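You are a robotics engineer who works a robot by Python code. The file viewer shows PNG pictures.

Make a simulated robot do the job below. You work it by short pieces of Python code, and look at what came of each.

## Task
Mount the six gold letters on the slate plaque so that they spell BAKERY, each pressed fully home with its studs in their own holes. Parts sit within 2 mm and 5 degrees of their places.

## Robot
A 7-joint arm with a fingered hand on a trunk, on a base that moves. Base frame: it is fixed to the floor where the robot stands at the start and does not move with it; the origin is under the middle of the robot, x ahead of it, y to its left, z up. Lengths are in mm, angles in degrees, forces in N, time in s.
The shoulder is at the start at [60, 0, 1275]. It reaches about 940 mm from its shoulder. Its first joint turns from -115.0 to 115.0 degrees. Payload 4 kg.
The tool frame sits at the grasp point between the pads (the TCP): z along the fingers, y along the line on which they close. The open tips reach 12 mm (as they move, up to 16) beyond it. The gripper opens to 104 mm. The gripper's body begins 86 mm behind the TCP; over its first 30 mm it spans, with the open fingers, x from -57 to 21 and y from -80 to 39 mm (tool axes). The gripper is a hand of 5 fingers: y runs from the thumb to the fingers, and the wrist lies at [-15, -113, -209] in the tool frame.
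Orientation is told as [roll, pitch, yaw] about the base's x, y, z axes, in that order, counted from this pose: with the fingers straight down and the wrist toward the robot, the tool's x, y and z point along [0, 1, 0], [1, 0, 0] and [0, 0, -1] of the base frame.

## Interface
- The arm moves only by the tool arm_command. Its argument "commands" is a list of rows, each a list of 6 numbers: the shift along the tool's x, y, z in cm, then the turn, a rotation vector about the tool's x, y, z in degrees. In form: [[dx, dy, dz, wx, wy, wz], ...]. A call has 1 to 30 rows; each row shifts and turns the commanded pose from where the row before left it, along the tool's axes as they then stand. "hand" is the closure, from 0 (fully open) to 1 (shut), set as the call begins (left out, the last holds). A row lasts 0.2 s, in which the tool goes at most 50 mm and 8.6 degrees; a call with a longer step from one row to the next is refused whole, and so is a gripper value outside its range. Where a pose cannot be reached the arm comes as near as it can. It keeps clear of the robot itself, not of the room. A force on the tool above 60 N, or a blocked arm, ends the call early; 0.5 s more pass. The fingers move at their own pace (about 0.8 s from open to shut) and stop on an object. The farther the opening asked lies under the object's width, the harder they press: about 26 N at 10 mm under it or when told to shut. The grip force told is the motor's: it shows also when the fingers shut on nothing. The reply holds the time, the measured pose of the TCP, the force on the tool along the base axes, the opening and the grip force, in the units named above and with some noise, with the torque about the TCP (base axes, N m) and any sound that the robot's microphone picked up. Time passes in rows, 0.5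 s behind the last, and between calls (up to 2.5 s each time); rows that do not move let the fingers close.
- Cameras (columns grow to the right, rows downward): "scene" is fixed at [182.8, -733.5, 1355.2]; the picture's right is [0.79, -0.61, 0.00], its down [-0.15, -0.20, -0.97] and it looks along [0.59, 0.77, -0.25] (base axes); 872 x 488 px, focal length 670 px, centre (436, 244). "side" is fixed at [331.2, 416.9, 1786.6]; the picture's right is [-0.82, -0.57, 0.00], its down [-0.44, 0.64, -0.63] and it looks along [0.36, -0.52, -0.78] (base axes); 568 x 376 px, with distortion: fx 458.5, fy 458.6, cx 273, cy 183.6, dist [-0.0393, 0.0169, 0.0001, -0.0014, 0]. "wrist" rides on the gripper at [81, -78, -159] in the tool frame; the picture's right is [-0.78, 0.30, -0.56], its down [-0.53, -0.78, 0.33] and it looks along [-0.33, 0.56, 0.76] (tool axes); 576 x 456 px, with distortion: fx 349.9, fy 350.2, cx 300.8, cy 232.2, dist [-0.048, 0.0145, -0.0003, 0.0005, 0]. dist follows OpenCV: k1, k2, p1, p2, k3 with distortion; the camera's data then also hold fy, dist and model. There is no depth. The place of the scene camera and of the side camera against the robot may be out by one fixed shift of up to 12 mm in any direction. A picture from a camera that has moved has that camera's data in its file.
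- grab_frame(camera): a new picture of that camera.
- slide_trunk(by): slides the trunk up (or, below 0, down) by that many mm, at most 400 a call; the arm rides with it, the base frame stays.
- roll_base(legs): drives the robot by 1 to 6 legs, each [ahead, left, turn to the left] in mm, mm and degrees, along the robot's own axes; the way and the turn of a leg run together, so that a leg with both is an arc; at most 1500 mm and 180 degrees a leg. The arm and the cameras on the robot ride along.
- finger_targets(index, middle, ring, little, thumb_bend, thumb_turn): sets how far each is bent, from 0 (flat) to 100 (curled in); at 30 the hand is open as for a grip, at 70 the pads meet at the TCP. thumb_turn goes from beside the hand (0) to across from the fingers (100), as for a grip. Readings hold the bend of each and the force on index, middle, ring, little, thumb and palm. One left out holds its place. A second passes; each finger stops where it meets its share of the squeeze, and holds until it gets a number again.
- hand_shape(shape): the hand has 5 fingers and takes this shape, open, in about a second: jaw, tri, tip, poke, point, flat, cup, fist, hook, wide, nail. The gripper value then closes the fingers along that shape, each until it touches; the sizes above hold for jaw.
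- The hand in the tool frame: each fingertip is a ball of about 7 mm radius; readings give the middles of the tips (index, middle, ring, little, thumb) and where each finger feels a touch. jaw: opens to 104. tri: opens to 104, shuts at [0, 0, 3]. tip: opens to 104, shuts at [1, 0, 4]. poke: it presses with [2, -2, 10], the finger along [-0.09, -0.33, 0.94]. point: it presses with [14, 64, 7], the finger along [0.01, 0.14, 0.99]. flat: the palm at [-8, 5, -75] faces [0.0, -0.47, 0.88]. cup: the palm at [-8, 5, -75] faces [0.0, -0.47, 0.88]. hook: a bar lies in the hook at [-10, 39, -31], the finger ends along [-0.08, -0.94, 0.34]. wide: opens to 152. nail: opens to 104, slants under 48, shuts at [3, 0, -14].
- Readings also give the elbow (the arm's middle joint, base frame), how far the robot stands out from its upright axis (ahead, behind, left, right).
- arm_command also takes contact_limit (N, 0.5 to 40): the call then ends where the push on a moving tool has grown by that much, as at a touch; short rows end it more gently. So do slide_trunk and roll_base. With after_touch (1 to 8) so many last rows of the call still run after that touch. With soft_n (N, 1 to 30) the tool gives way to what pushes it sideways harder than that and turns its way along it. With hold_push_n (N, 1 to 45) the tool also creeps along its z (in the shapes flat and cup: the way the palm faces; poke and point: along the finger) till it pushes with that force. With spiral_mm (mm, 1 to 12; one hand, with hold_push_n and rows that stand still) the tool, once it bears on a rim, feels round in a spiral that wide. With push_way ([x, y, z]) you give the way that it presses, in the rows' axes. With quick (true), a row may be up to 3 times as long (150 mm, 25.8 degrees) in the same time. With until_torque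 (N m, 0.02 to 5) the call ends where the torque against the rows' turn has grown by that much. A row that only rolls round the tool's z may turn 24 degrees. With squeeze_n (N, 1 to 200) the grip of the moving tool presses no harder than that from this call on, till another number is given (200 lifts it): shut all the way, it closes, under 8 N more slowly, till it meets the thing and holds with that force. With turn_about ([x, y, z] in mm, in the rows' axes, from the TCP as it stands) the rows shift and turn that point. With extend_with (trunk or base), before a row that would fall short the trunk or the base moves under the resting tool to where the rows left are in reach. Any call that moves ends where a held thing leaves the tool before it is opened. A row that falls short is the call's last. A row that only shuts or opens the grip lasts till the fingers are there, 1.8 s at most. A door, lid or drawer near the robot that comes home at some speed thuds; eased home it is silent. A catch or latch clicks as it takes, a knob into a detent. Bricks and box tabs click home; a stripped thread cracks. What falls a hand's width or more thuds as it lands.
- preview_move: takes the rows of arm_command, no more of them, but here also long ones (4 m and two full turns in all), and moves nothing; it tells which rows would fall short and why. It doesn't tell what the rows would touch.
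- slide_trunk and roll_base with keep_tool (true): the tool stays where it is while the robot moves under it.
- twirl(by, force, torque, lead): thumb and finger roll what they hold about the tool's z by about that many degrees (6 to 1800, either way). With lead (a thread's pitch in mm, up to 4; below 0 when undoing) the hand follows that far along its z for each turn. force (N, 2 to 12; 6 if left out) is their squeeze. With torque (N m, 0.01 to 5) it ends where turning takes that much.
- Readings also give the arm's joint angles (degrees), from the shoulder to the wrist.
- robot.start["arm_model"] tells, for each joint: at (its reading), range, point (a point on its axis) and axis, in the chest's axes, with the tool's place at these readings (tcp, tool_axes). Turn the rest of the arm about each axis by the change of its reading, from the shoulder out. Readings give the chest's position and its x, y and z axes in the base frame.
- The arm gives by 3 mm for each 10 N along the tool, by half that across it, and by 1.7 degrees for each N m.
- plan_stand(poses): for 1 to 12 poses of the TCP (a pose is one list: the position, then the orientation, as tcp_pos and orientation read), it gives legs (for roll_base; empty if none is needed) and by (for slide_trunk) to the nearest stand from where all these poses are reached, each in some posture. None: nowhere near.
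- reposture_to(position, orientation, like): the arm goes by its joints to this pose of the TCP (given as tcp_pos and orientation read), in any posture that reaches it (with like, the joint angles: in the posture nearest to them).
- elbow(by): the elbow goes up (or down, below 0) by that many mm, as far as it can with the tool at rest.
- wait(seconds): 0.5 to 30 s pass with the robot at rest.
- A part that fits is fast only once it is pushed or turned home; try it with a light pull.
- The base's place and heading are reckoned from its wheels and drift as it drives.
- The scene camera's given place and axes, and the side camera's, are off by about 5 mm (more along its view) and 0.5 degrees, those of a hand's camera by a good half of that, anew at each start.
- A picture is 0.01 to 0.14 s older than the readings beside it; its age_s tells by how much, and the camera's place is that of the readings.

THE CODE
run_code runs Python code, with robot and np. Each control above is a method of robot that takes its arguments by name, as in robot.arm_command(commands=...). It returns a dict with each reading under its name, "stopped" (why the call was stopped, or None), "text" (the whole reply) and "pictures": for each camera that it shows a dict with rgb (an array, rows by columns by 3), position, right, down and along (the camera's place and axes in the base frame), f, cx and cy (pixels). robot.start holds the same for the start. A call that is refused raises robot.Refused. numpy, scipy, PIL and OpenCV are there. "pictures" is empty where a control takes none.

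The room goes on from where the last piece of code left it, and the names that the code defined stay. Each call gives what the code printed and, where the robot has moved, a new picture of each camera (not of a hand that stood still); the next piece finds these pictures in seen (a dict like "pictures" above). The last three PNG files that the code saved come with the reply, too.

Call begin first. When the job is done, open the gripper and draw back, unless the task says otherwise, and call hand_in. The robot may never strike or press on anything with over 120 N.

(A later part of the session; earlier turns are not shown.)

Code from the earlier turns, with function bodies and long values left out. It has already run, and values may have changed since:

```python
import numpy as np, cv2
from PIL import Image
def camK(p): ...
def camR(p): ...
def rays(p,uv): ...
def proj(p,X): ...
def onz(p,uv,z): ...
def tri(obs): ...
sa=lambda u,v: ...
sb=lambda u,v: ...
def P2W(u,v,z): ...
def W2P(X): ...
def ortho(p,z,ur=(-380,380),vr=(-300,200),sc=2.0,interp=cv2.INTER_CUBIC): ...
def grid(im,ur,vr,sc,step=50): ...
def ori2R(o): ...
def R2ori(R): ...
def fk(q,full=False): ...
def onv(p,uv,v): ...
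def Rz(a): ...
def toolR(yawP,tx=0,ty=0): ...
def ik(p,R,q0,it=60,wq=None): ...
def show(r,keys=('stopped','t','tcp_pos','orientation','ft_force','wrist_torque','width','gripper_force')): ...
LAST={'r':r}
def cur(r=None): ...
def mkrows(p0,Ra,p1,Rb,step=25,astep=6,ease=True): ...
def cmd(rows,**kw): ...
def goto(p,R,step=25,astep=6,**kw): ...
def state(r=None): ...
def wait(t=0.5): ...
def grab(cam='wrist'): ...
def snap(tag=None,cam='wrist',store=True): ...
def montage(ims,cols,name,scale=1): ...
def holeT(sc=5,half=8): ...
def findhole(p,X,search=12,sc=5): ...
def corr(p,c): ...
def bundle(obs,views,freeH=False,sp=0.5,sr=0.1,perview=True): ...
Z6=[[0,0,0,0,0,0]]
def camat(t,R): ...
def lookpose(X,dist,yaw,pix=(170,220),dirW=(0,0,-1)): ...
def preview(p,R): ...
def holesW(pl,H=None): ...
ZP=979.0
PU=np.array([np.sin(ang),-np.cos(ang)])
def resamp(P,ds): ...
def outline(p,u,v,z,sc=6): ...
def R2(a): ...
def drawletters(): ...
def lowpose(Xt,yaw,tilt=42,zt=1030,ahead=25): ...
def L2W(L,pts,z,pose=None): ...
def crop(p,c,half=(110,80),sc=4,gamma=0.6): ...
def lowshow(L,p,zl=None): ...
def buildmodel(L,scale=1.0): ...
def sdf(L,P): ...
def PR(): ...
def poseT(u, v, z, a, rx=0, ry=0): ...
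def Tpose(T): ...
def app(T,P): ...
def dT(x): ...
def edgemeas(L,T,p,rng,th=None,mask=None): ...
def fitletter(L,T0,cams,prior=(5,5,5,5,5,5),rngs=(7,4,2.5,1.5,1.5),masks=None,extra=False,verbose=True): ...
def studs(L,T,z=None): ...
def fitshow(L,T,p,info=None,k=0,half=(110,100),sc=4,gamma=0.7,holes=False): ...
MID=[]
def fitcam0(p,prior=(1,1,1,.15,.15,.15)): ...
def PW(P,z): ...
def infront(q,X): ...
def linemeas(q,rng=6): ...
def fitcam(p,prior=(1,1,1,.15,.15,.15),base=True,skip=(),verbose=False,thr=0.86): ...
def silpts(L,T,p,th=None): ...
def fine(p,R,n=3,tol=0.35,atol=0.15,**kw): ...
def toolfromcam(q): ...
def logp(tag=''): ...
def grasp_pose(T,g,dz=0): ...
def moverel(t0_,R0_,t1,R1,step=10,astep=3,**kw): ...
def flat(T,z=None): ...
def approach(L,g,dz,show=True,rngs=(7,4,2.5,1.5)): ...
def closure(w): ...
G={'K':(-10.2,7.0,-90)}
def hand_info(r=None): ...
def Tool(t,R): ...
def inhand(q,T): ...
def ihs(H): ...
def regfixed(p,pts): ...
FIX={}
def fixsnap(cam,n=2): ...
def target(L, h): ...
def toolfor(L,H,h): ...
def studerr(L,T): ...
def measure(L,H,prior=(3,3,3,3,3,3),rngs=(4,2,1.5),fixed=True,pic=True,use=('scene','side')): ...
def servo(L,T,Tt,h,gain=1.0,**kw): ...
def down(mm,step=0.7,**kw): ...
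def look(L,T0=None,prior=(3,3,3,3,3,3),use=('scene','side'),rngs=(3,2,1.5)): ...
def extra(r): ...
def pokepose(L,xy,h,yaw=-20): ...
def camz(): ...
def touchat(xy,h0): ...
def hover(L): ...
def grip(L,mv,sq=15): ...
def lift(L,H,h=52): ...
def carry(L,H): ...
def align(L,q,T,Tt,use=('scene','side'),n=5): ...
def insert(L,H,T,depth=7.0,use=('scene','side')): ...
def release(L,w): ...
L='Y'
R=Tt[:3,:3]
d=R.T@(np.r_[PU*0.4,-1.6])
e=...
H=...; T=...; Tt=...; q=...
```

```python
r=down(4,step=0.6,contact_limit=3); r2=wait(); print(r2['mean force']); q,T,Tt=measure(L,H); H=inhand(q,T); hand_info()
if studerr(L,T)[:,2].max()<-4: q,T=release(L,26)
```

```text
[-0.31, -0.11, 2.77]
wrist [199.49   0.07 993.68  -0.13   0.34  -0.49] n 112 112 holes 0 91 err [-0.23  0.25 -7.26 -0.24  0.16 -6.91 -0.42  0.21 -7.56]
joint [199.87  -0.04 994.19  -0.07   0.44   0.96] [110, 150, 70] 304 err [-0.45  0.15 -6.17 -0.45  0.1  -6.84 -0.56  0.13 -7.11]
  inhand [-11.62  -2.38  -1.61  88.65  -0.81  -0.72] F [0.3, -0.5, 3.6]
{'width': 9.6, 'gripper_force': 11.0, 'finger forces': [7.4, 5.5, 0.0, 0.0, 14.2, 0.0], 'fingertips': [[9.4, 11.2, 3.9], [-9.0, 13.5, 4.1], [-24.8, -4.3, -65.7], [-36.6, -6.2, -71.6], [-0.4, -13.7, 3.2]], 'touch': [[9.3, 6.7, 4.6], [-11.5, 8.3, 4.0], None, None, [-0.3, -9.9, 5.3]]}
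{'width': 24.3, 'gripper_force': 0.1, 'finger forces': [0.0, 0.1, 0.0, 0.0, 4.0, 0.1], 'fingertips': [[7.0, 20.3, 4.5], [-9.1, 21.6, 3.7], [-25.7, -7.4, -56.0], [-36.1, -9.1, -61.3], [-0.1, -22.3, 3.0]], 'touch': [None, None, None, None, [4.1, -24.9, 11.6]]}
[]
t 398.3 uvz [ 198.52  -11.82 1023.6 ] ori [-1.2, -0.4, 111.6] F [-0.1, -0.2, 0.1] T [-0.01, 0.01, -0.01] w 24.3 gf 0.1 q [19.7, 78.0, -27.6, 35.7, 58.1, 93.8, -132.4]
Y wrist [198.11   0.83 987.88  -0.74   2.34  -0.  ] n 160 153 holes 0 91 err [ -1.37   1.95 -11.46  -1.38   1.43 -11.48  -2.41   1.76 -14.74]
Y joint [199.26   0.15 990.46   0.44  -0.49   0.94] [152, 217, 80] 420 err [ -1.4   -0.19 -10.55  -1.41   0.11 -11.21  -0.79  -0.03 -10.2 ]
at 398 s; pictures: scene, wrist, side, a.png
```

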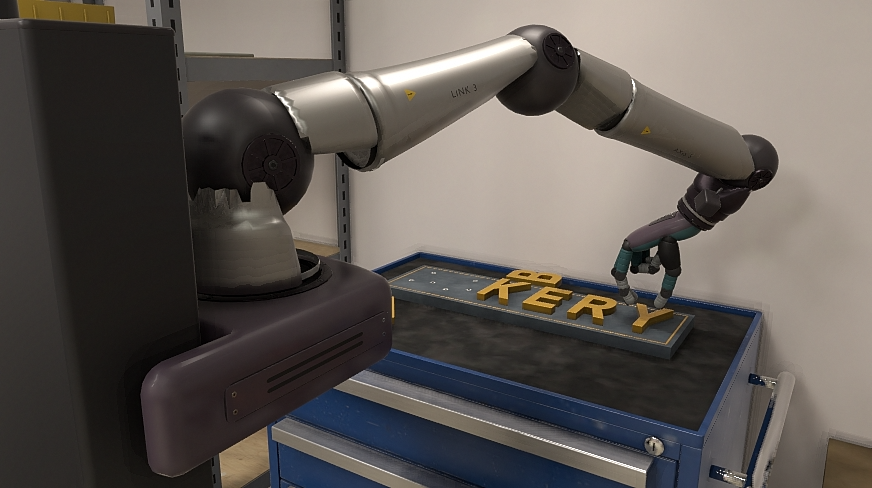

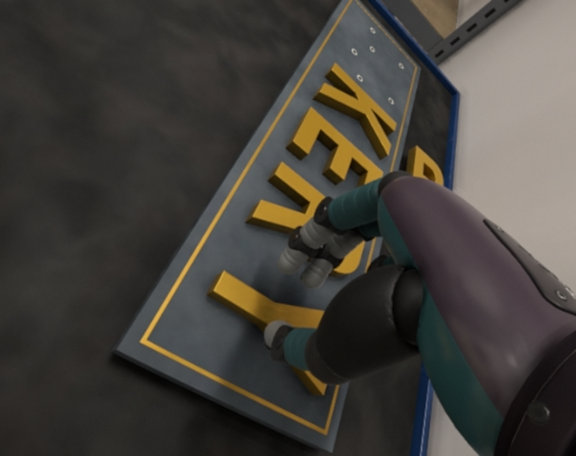

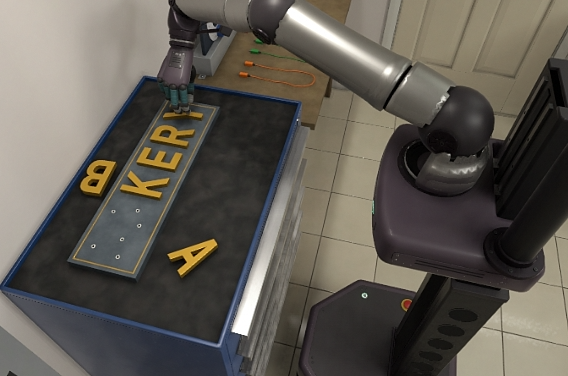

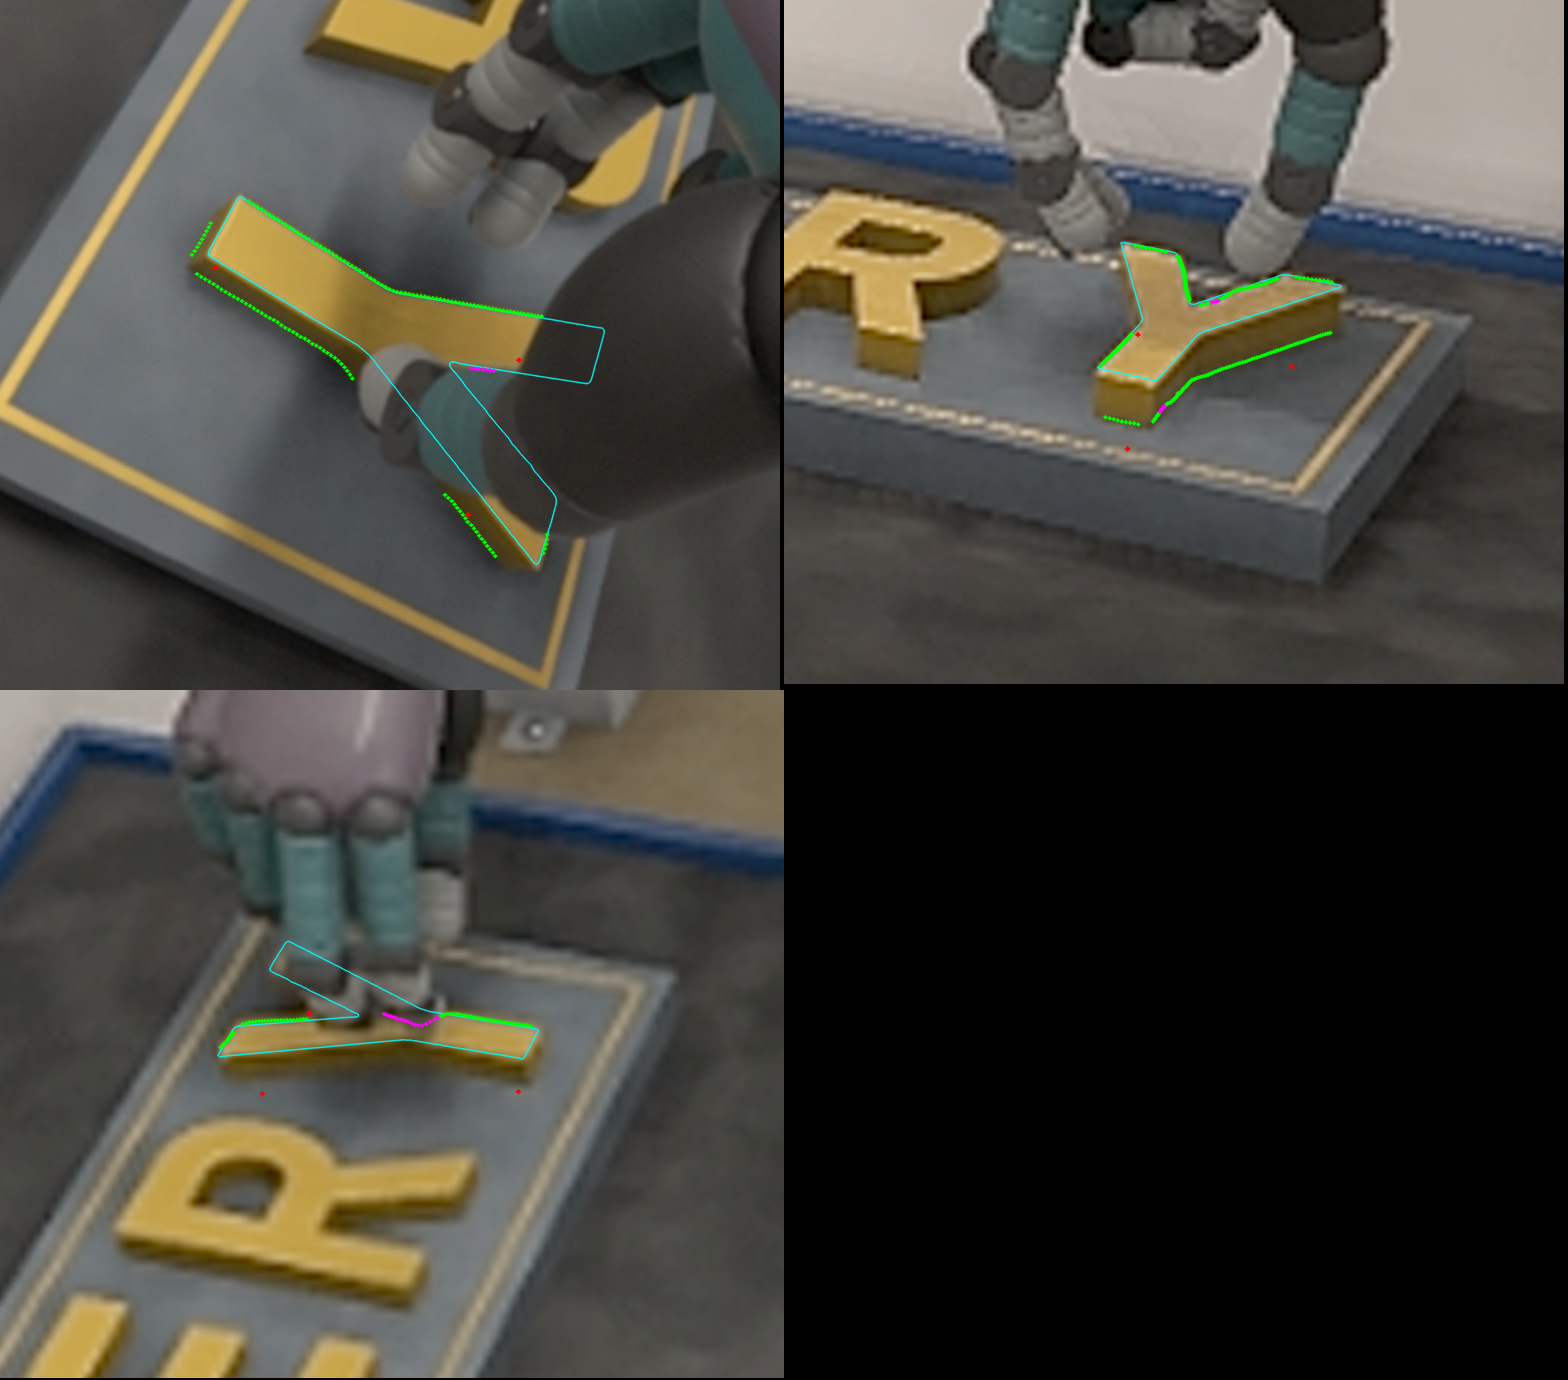

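```python
goto(cur()[0]+[0,0,35],cur()[1]); goto(P2W(100,-80,1080),toolR(30)); goto(P2W(-230,-20,1090),toolR(10)); wait(); state()
pw=fitcam(snap(store=False),verbose=True)
print(W2P(pw['position']),pw['position'][2])
Image.fromarray(pw['rgb']).resize((1728,1368),Image.BICUBIC).save('a.png')
Image.fromarray(MID[2]['rgb'][100:330,0:200]).resize((1200,1380),Image.BICUBIC).save('b.png')
```

```text
t 407.3 uvz [-230.84  -17.61 1091.2 ] ori [0.0, 0.1, 30.2] F [-0.3, 0.6, -0.7] T [0.0, 0.0, 0.02] w 24.4 gf 0.1 q [-52.5, 51.6, -44.5, 88.9, 64.5, 22.4, -33.4]
cam {'x': array([-0.7 , -0.59, -0.28, -0.01,  0.  ,  0.04]), 'holes': [0, 1, 4, 5], 'nl': 40, 'rms': 0.21795773622184184}
[-297.83 -110.79] 1251.0070037038247
at 407 s; pictures: scene, wrist, side, a.png, b.png
```

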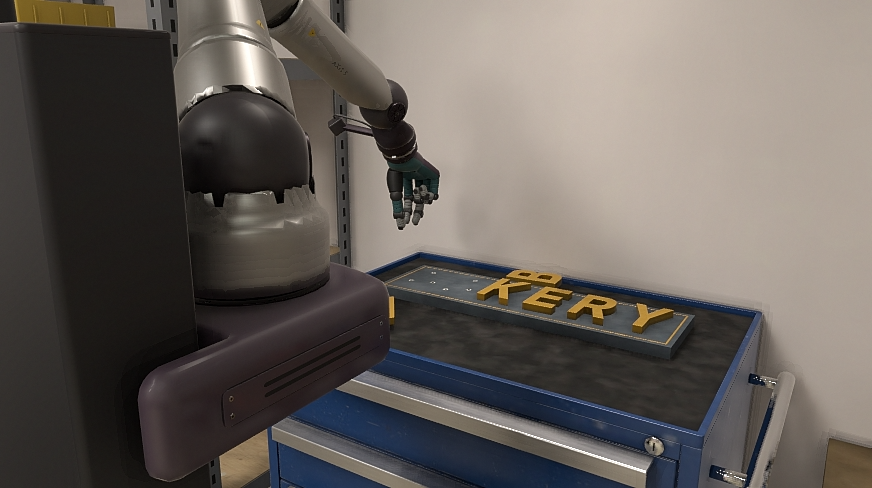

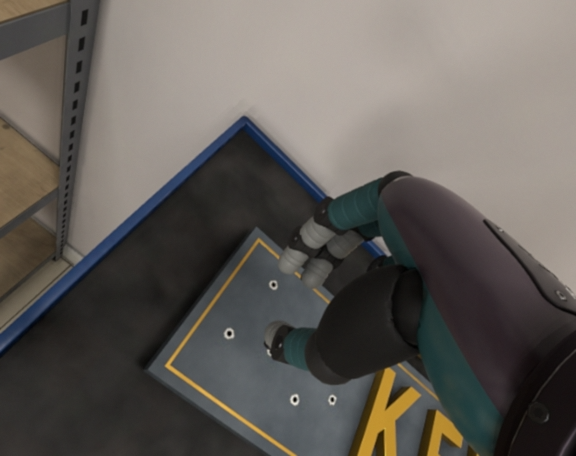

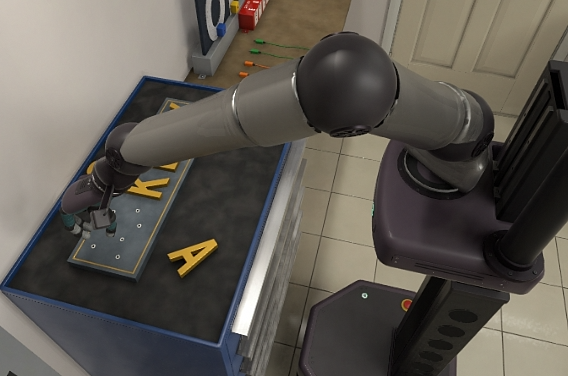

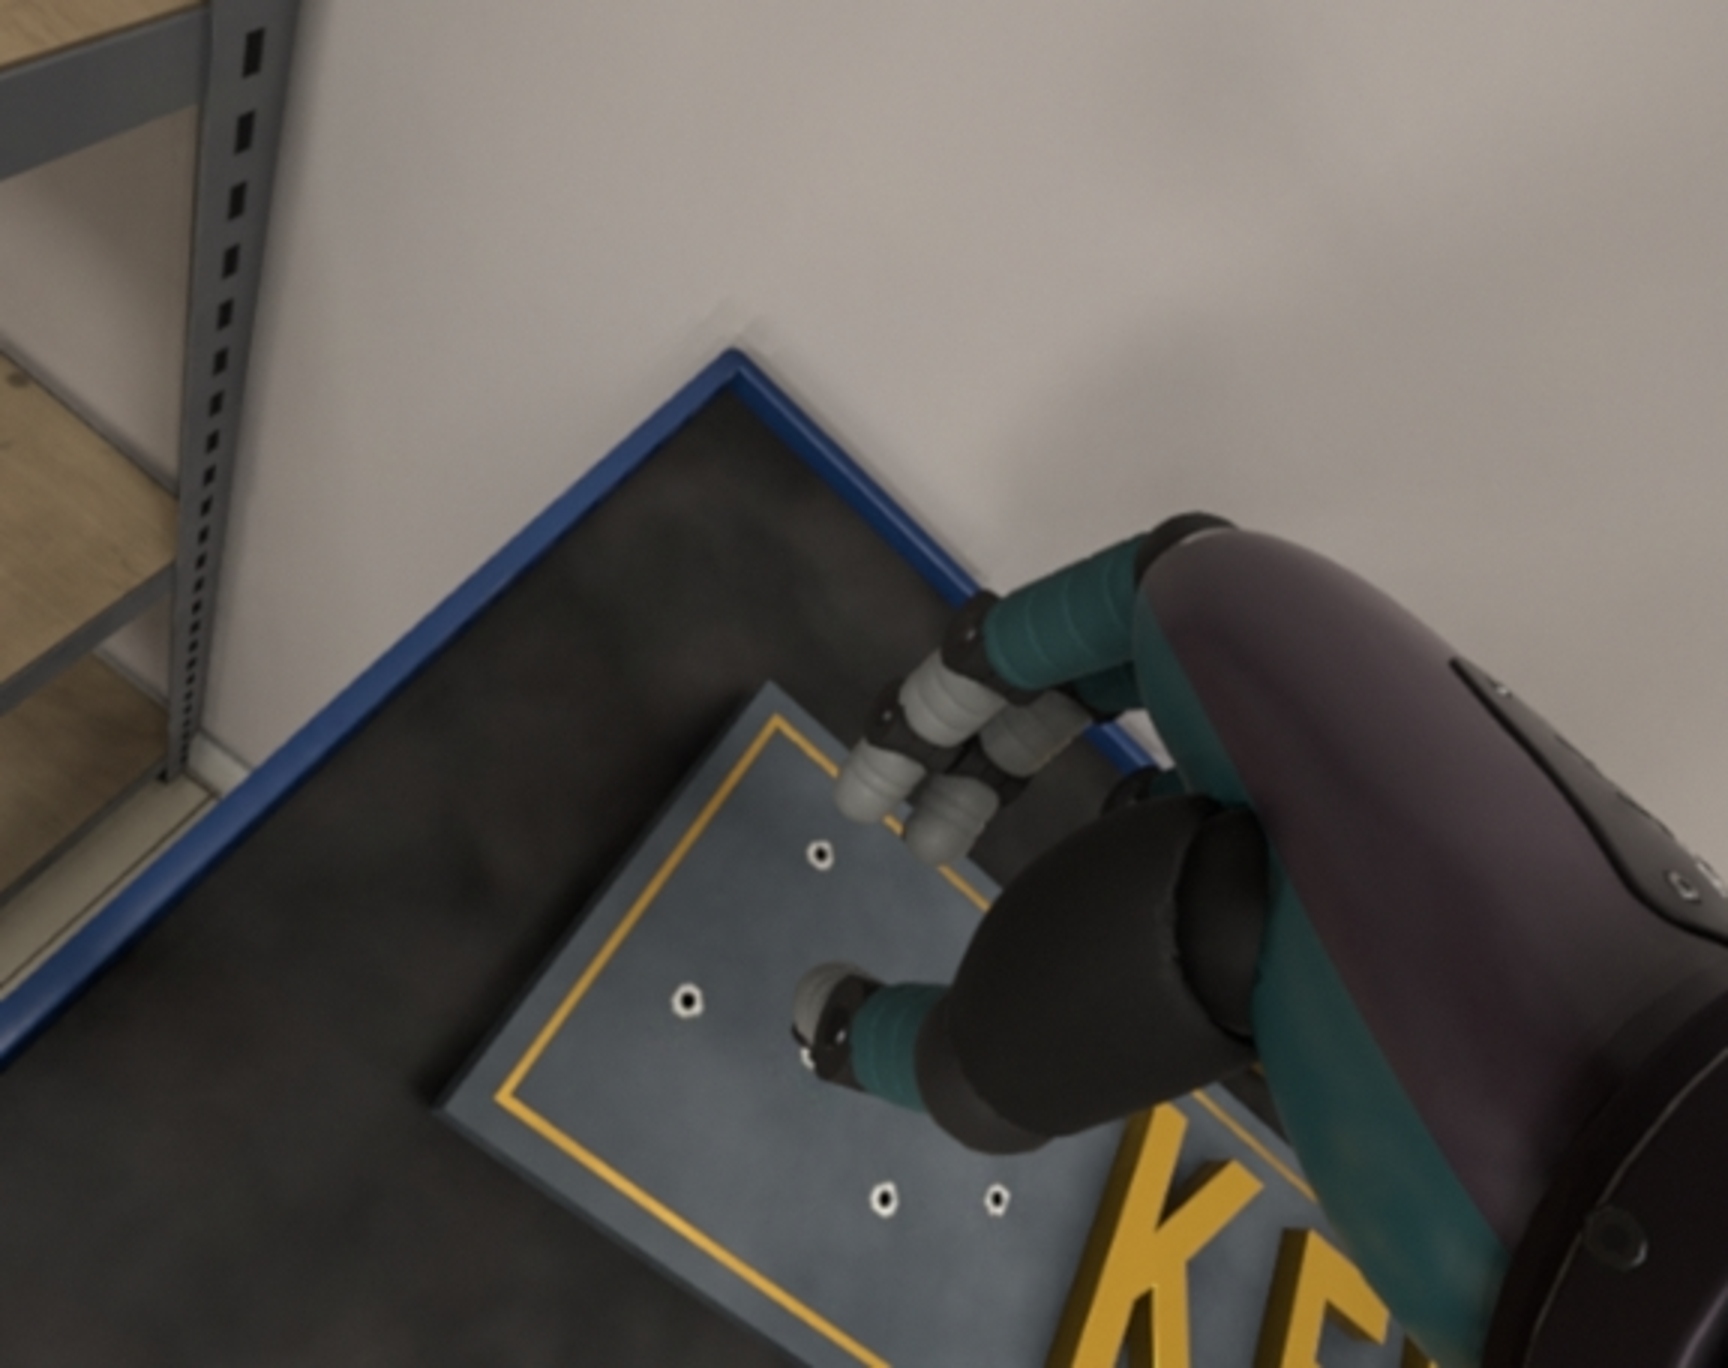

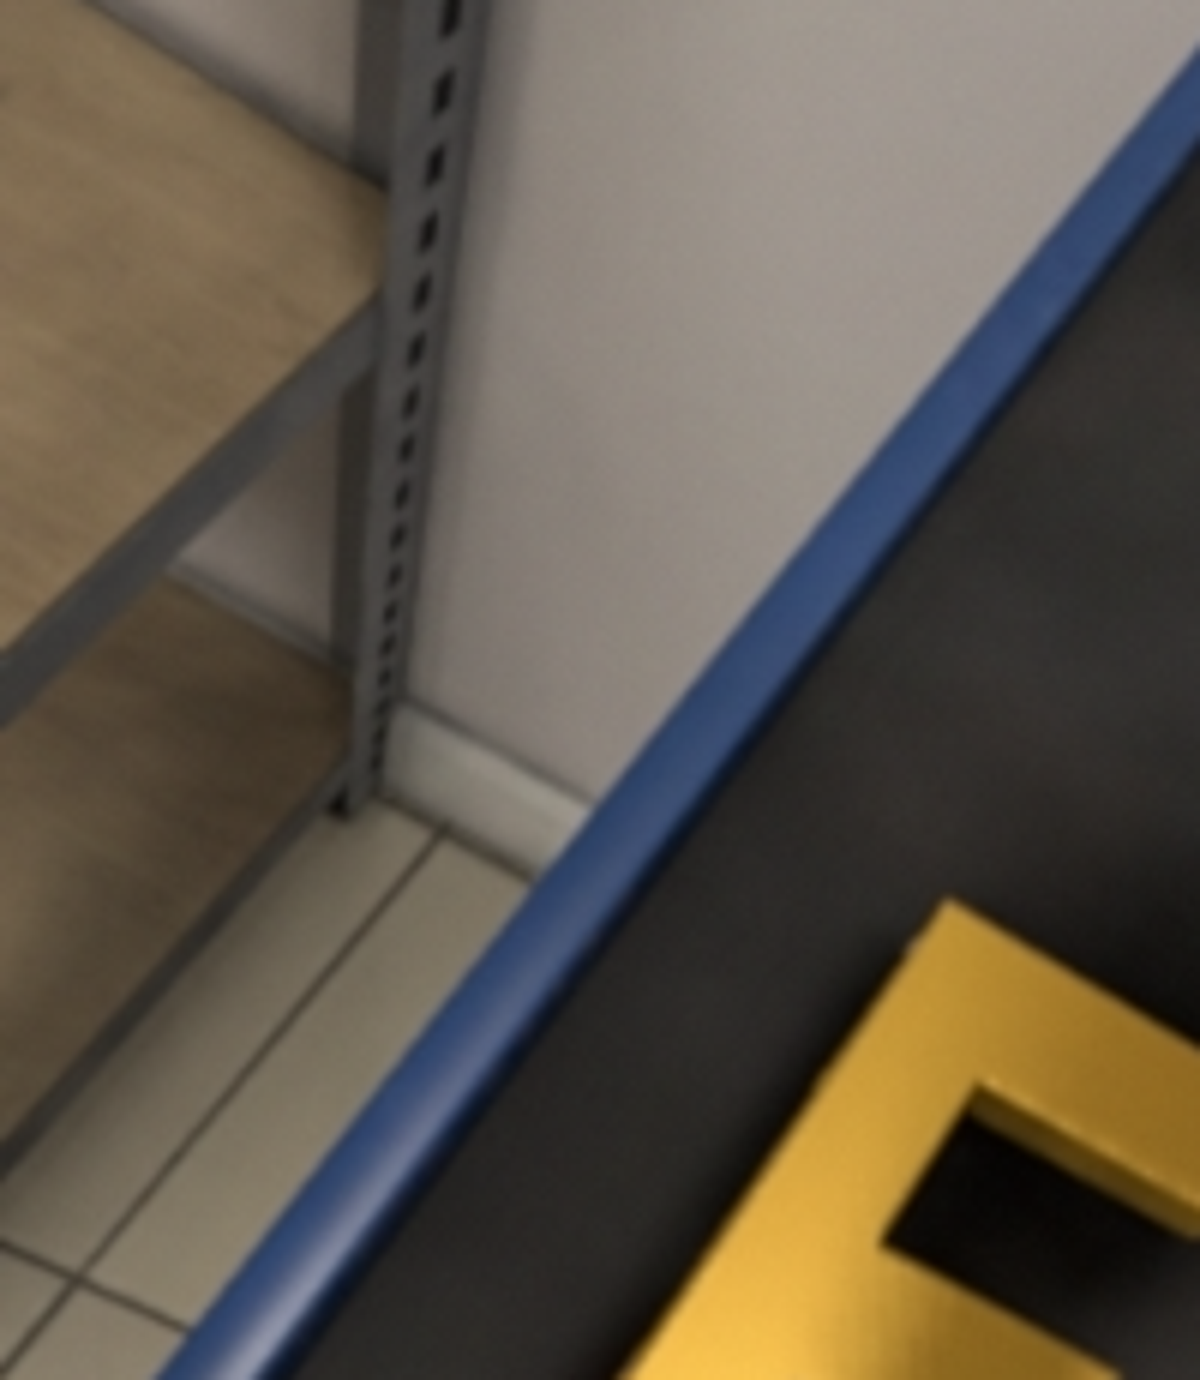

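```python
pb=fitcam(MID[2])
fb=lambda x,y:((x+.5)/6-.5,(y+.5)/6-.5+100); fa=lambda x,y:((x+.5)/3-.5,(y+.5)/3-.5)
print('bottom',W2P(onz(pb,[fb(445,832),fb(525,877)],0)),W2P(onz(pw,[fa(212,793)],0)))
for z in (60,80,100,120): print('top',z,W2P(onz(pb,[fb(500,750),fb(590,798)],z))[:,1],W2P(onz(pw,[fa(225,747)],z))[:,1])
X,e=tri([(pw,fa(733,349)),(FIX['scene'],(838/2,506/2)),(FIX['side'],(2/3,858/3))]); print('cab corner',W2P(X),X[2],e)
# hand profile seen from the scene camera
goto(P2W(150,-150,1120),toolR(-58),hand=closure(60)); wait(); hand_info()
q=fitcam(snap(store=False)); t,R=toolfromcam(q); sc_=fixsnap('scene')
ys=np.arange(-90,90,0.2); zs=np.arange(-140,20,0.2); Yg,Zg=np.meshgrid(ys,zs)
uv=proj(sc_,t+np.c_[np.zeros(Yg.size),Yg.ravel(),Zg.ravel()]@R.T).astype(np.float32)
im=cv2.remap(sc_['rgb'],uv[:,0].reshape(Yg.shape),uv[:,1].reshape(Yg.shape),cv2.INTER_CUBIC)
for y in range(-80,81,10):
    x=int((y+90)*5); cv2.line(im,(x,0),(x,799),(0,255,255),1); cv2.putText(im,str(y),(x+2,12),0,0.4,(0,0,0),1)
for z in range(-140,20,20):
    x=int((z+140)*5); cv2.line(im,(0,x),(899,x),(0,255,255),1); cv2.putText(im,str(z),(2,x+12),0,0.4,(0,0,0),1)
Image.fromarray(im).save('a.png'); print(R.T@(t-sc_['position'])/np.linalg.norm(t-sc_['position']))
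```

```text
bottom [[-492.09  165.08]
 [-447.73  164.75]] [[-494.57  165.59]]
top 60 [197.18 198.72] [194.52]
top 80 [190.19 191.7 ] [189.4]
top 100 [183.2  184.69] [184.27]
top 120 [176.21 177.67] [179.14]
cab corner [-335.86  180.12] 965.9556134121623 [np.float64(2.7667556188954503), np.float64(2.1146236618694005), np.float64(2.6571528104361164)]
{'width': 62.3, 'gripper_force': 0.0, 'finger forces': [0.0, 0.0, 0.0, 0.1, 0.1, 0.0], 'fingertips': [[9.0, 37.1, 4.1], [-8.8, 36.9, 4.3], [-25.7, -7.4, -56.0], [-36.1, -9.1, -61.3], [-0.5, -38.2, 3.9]]}
[0.94 0.21 0.26]
at 412 s; pictures: scene, wrist, side, a.png
```

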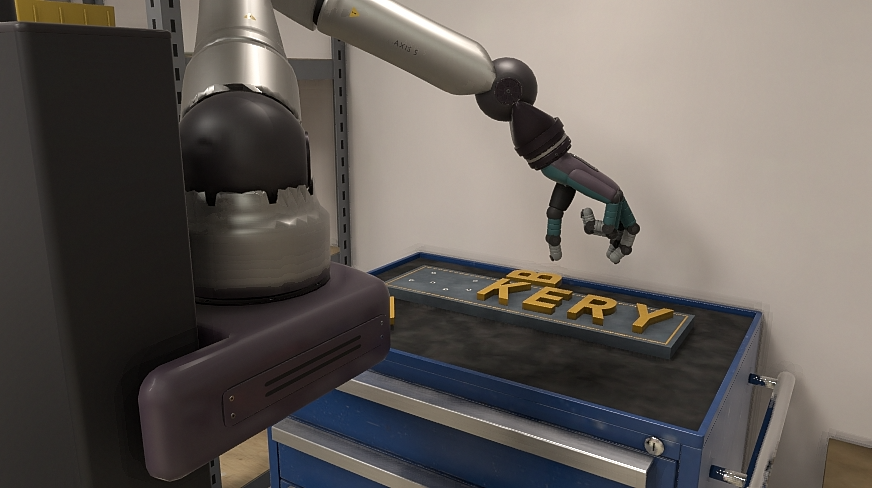

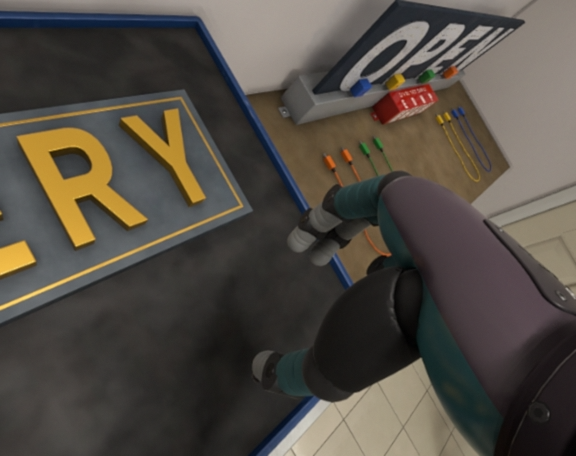

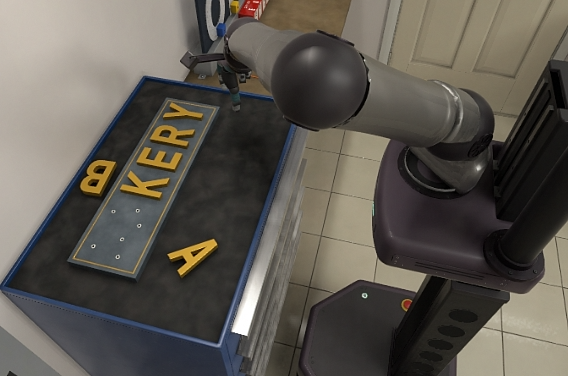

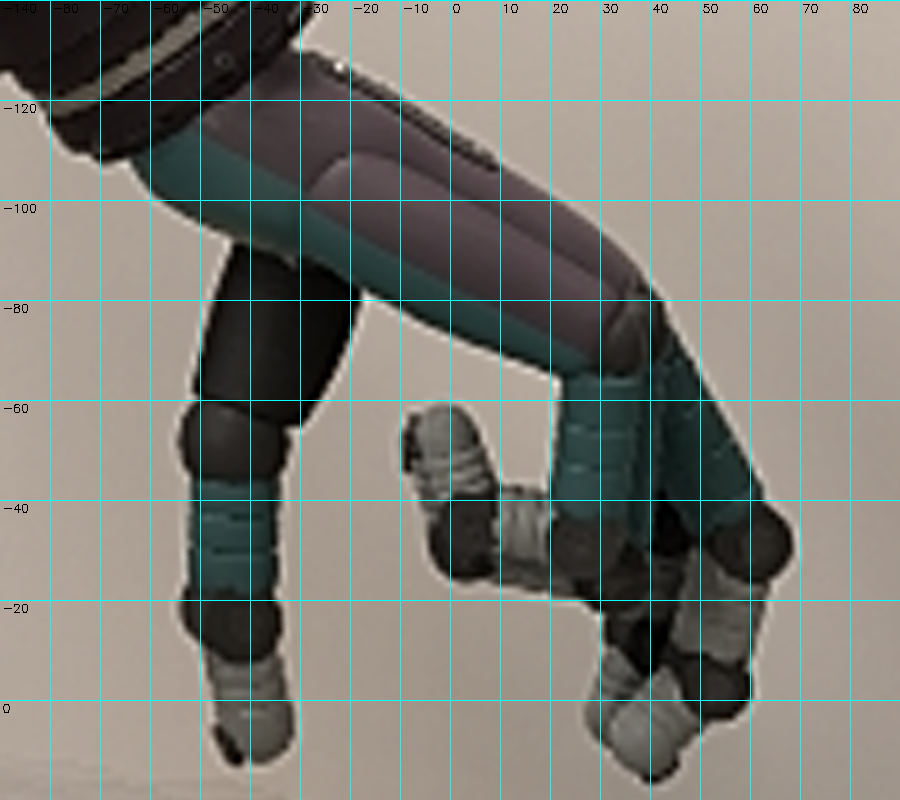

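```python
r=robot.hand_shape(shape='tip'); LAST['r']=r
goto(P2W(150,-150,1120),toolR(-45.5),hand=closure(54)); wait(); hand_info()
def profile(name):
    q=fitcam(snap(store=False)); t,R=toolfromcam(q); sc_=fixsnap('scene')
    uv=proj(sc_,t+np.c_[np.zeros(Yg.size),Yg.ravel(),Zg.ravel()]@R.T).astype(np.float32)
    im=cv2.remap(sc_['rgb'],uv[:,0].reshape(Yg.shape),uv[:,1].reshape(Yg.shape),cv2.INTER_CUBIC)
    for y in range(-80,81,10):
        x=int((y+90)*5); cv2.line(im,(x,0),(x,799),(0,255,255),1); cv2.putText(im,str(y),(x+2,12),0,0.4,(0,0,0),1)
    for z in range(-140,20,20):
        x=int((z+140)*5); cv2.line(im,(0,x),(899,x),(0,255,255),1); cv2.putText(im,str(z),(2,x+12),0,0.4,(0,0,0),1)
    Image.fromarray(im).save(name); print(R.T@(t-sc_['position'])/np.linalg.norm(t-sc_['position']))
goto(P2W(150,-150,1120),toolR(-70)); wait(); profile('a.png')
```

```text
{'width': 52.5, 'gripper_force': 0.0, 'finger forces': [0.0, 0.0, 0.0, 0.0, 0.0, 0.0], 'fingertips': [[-0.4, 33.6, 4.0], [-9.5, -4.4, -46.5], [-24.9, -6.9, -54.6], [-37.2, -8.5, -62.5], [0.2, -35.0, 2.6]]}
[0.97 0.01 0.26]
at 418 s; pictures: scene, wrist, side, a.png
```

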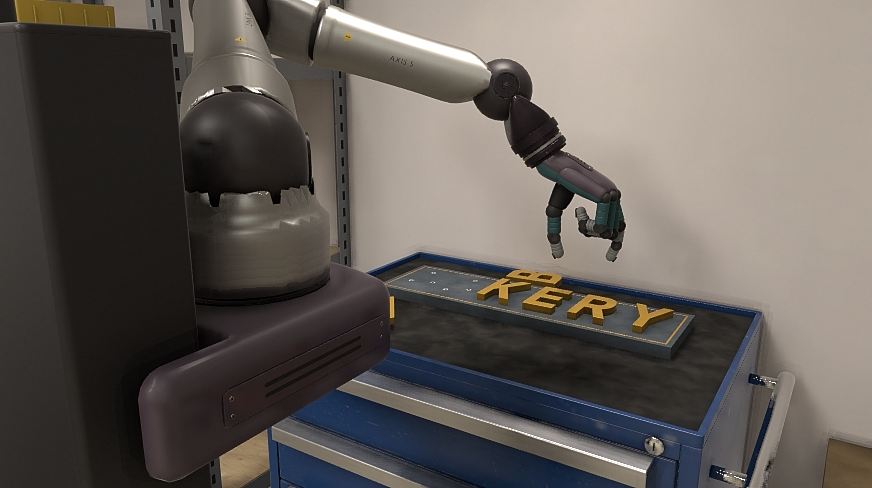

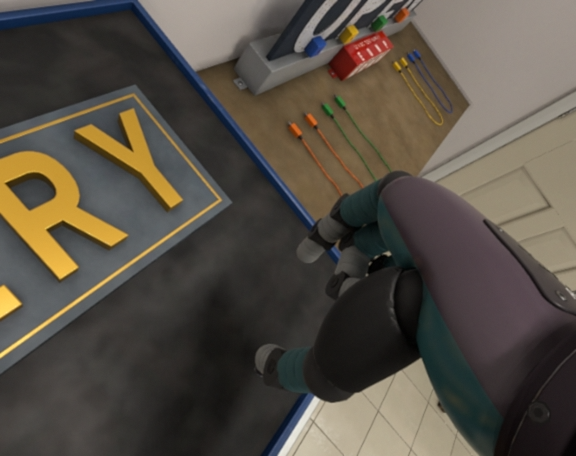

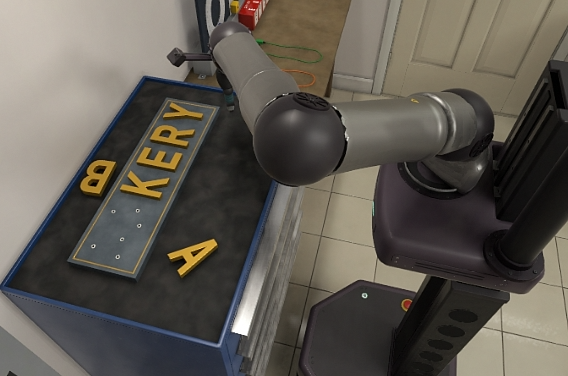

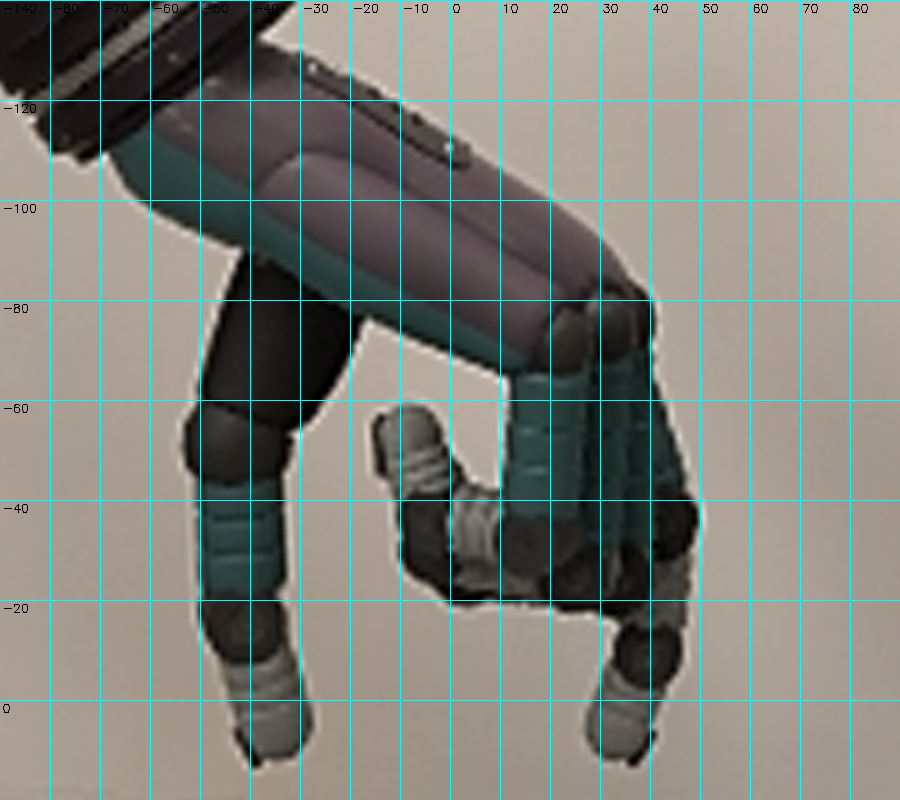

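```python
G['B']=(-3.4,2.7,-90,54)
L='B'; goto(P2W(-40,20,1070),toolR(4.4)); T,mv=hover(L)
pq=fitcam(snap(store=False),verbose=True); T2,_=fitletter(L,T,pq,prior=(4,4,1,.2,.2,4)); t,R=toolfromcam(pq); print('tcp',W2P(t),t[2])
o=ortho(pq,ZP,(-100,20),(60,110),8); Image.fromarray(grid(o,(-100,20),(60,110),8,5)).save('b.png')
```

```text
every row is in reach
goto err [ 0.27 -2.33  2.23] 0.28868180149836037
t 424.3 uvz [ -43.29  122.62 1015.9 ] ori [-0.2, -0.1, 24.9] F [0.5, -0.4, 0.0] T [0.01, 0.0, 0.03] w 52.5 gf 0.0 q [-20.3, 69.1, -37.3, 62.5, 69.8, 28.5, -44.7]
elbow [-111.84 -281.76] 1399.9
B pose [-38.56 124.16 980.41  94.59  -0.31   0.48] n 295 278 rms 0.14 bias/th/sc [ 0.11 -0.   -0.  ] sg [0.07 0.07 0.18 0.11 0.13 0.07]
shift [-1.4  -1.39 22.14] [-0.08  0.16  0.26]
B pose [-38.78 123.88 980.19  94.36  -0.23   0.31] n 251 251 rms 0.14 bias/th/sc [ 0.1  0.  -0. ] sg [0.07 0.07 0.18 0.12 0.13 0.07]
shift [-0.05  0.51 12.48] [ 0.35 -0.03  0.06]
t 426.1 uvz [-41.49 120.57 992.1 ] ori [0.0, -0.3, 24.7] F [-0.5, 0.3, -0.4] T [0.03, -0.01, 0.06] w 52.5 gf 0.1 q [-19.1, 70.6, -34.6, 62.8, 71.6, 25.6, -47.4]
{'width': 52.5, 'gripper_force': 0.1, 'finger forces': [0.0, 0.1, 0.0, 0.1, 0.0, 0.1], 'fingertips': [[-0.4, 33.6, 4.0], [-9.5, -4.4, -46.5], [-24.9, -6.9, -54.6], [-37.2, -8.5, -62.5], [0.2, -35.0, 2.6]]}
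cam {'x': array([ 0.6 , -1.13, -0.78,  0.05,  0.02,  0.05]), 'holes': [3], 'nl': 30, 'rms': 0.12810643210233486}
B pose [-39.26 124.68 981.4   94.35  -0.07   0.32] n 251 251 rms 0.14 bias/th/sc [0.11 0.   0.  ] sg [0.07 0.07 0.17 0.12 0.13 0.07]
tcp [-41.74 120.41] 992.8175233495149
at 426 s; pictures: scene, wrist, side, a.png, b.png
```

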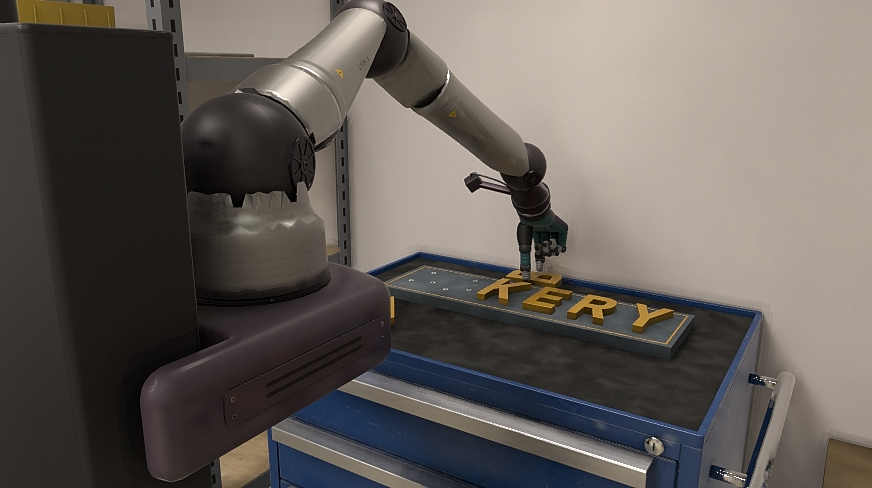

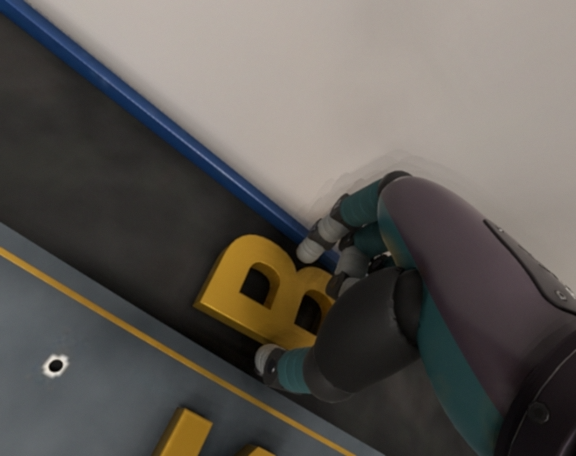

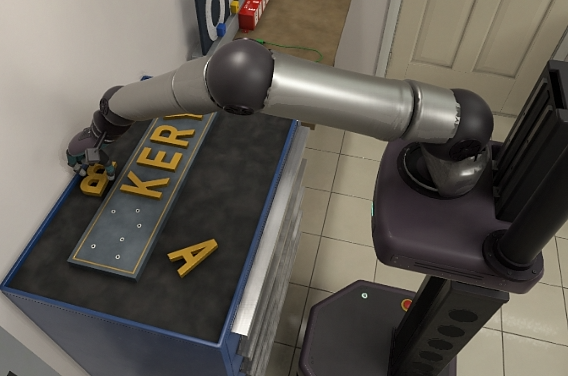

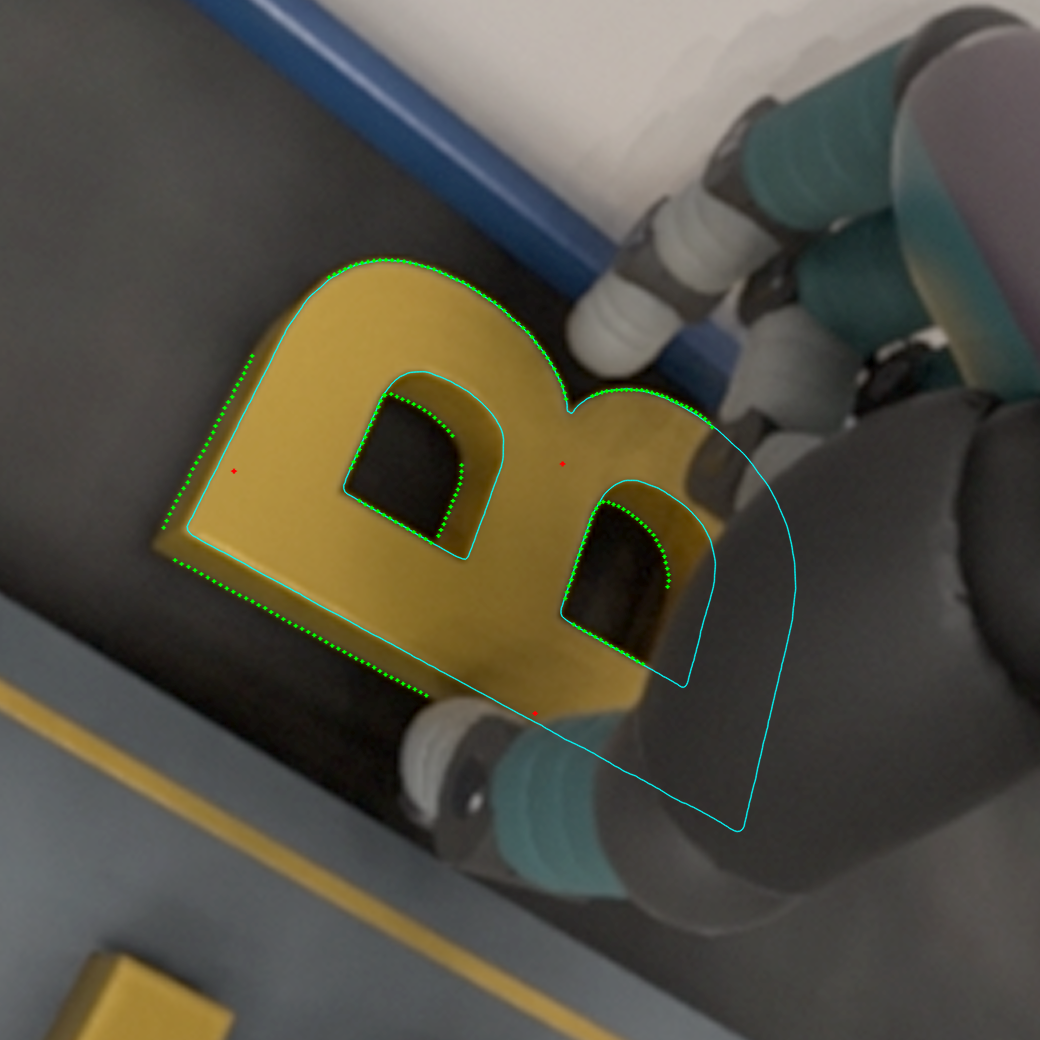

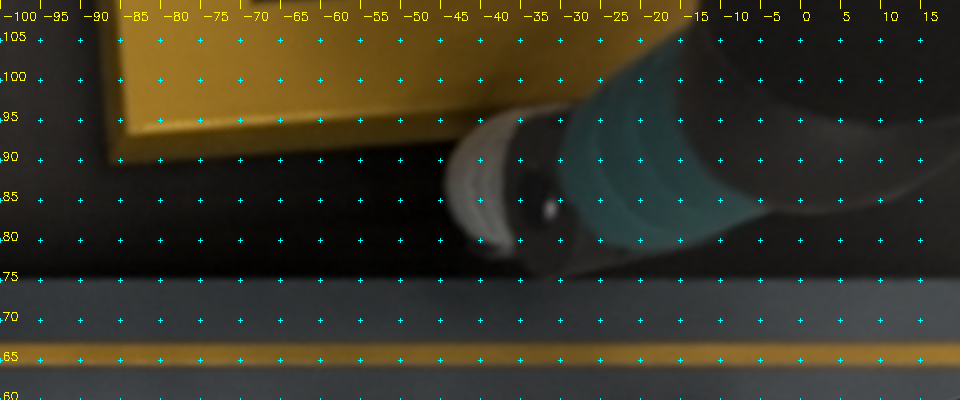

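```python
H=grip(L,mv,sq=14)
if H is not None and LAST['r']['gripper_force']>10 and abs(ihs(H)[4:]).max()<4:
    cmd([[0,0,-0.3,0,0,0]]*4); wait(1); q,T,Tt=measure(L,H,fixed=False); H=inhand(q,T); hand_info()
    wait(2); q,T,Tt=measure(L,H,fixed=False); H=inhand(q,T); hand_info()
```

```text
B pose [-38.75 123.66 980.53  94.37  -0.34   0.5 ] n 220 208 rms 0.16 bias/th/sc [ 0.07 -0.   -0.  ] sg [0.08 0.07 0.18 0.14 0.14 0.07]
shift [-0.28  0.55 -0.4 ] [-0.01 -0.42  0.03]
t 428.2 uvz [-41.68 120.32 979.6 ] ori [0.3, -0.1, 24.7] F [0.7, 0.2, -0.8] T [0.01, -0.02, 0.02] w 52.5 gf 0.0 q [-19.1, 72.6, -35.1, 61.7, 73.9, 25.8, -48.5]
{'width': 42.8, 'gripper_force': 6.7, 'finger forces': [5.5, 0.0, 0.0, 0.0, 5.6, 0.0], 'fingertips': [[-0.5, 28.4, 3.5], [-9.3, -3.1, -58.7], [-24.9, -6.9, -65.3], [-37.3, -6.6, -69.8], [-0.1, -29.6, 3.6]], 'touch': [[1.1, 23.8, 3.7], None, None, None, [0.0, -24.1, 2.8]]}
B pose [-39.04 123.63 980.63  95.38  -0.42   0.67] n 226 210 rms 0.14 bias/th/sc [ 0.14 -0.    0.  ] sg [0.09 0.08 0.21 0.18 0.19 0.09]
{'width': 40.0, 'gripper_force': 14.0, 'finger forces': [14.6, 0.0, 0.1, 0.1, 13.9, 0.0], 'fingertips': [[-0.5, 28.6, 4.6], [-9.3, -3.1, -58.7], [-25.0, -3.9, -64.9], [-37.3, -6.6, -69.8], [1.3, -28.4, 3.0]], 'touch': [[0.5, 23.5, 4.2], None, None, None, [0.3, -22.6, 3.2]]}
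B pose [-39.17 123.8  981.07  93.8   -0.75   0.77] n 223 205 rms 0.14 bias/th/sc [ 0.04 -0.    0.  ] sg [0.1  0.09 0.22 0.18 0.19 0.09]
inhand [ -2.45   4.18  -2.27 -90.6   -0.41   0.67]
wrist [-38.59 125.24 993.51  94.95  -0.42   0.5 ] n 224 203 holes 1 30 err [132.23  71.66  -7.04 202.87 126.88  -7.54 149.45 155.86  -7.71]
  inhand [ -3.06   4.44  -1.76 -89.43  -0.2    0.33] F [0.0, -0.5, -0.3]
{'width': 40.5, 'gripper_force': 13.5, 'finger forces': [14.9, 0.0, 0.0, 0.0, 14.2, 0.0], 'fingertips': [[-0.5, 28.6, 4.6], [-9.3, -3.1, -58.7], [-25.0, -3.9, -64.9], [-37.3, -6.6, -69.8], [-0.1, -27.8, 2.6]], 'touch': [[-0.3, 25.7, 4.2], None, None, None, [0.2, -22.3, 2.6]]}
wrist [-38.6  125.24 993.56  94.94  -0.47   0.49] n 224 204 holes 1 30 err [132.23  71.65  -7.   202.87 126.85  -7.47 149.45 155.84  -7.68]
  inhand [ -3.04   4.45  -1.77 -89.44  -0.19   0.38] F [0.0, 0.2, -0.6]
{'width': 40.5, 'gripper_force': 14.0, 'finger forces': [14.8, 0.1, 0.0, 0.0, 14.2, 0.0], 'fingertips': [[-0.5, 28.6, 4.6], [-9.3, -3.1, -58.7], [-25.0, -3.9, -64.9], [-37.3, -6.6, -69.8], [-0.1, -27.8, 2.6]], 'touch': [[-0.4, 24.4, 3.3], None, None, None, [0.6, -23.4, 3.0]]}
at 436 s; pictures: scene, wrist, side, a.png
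```

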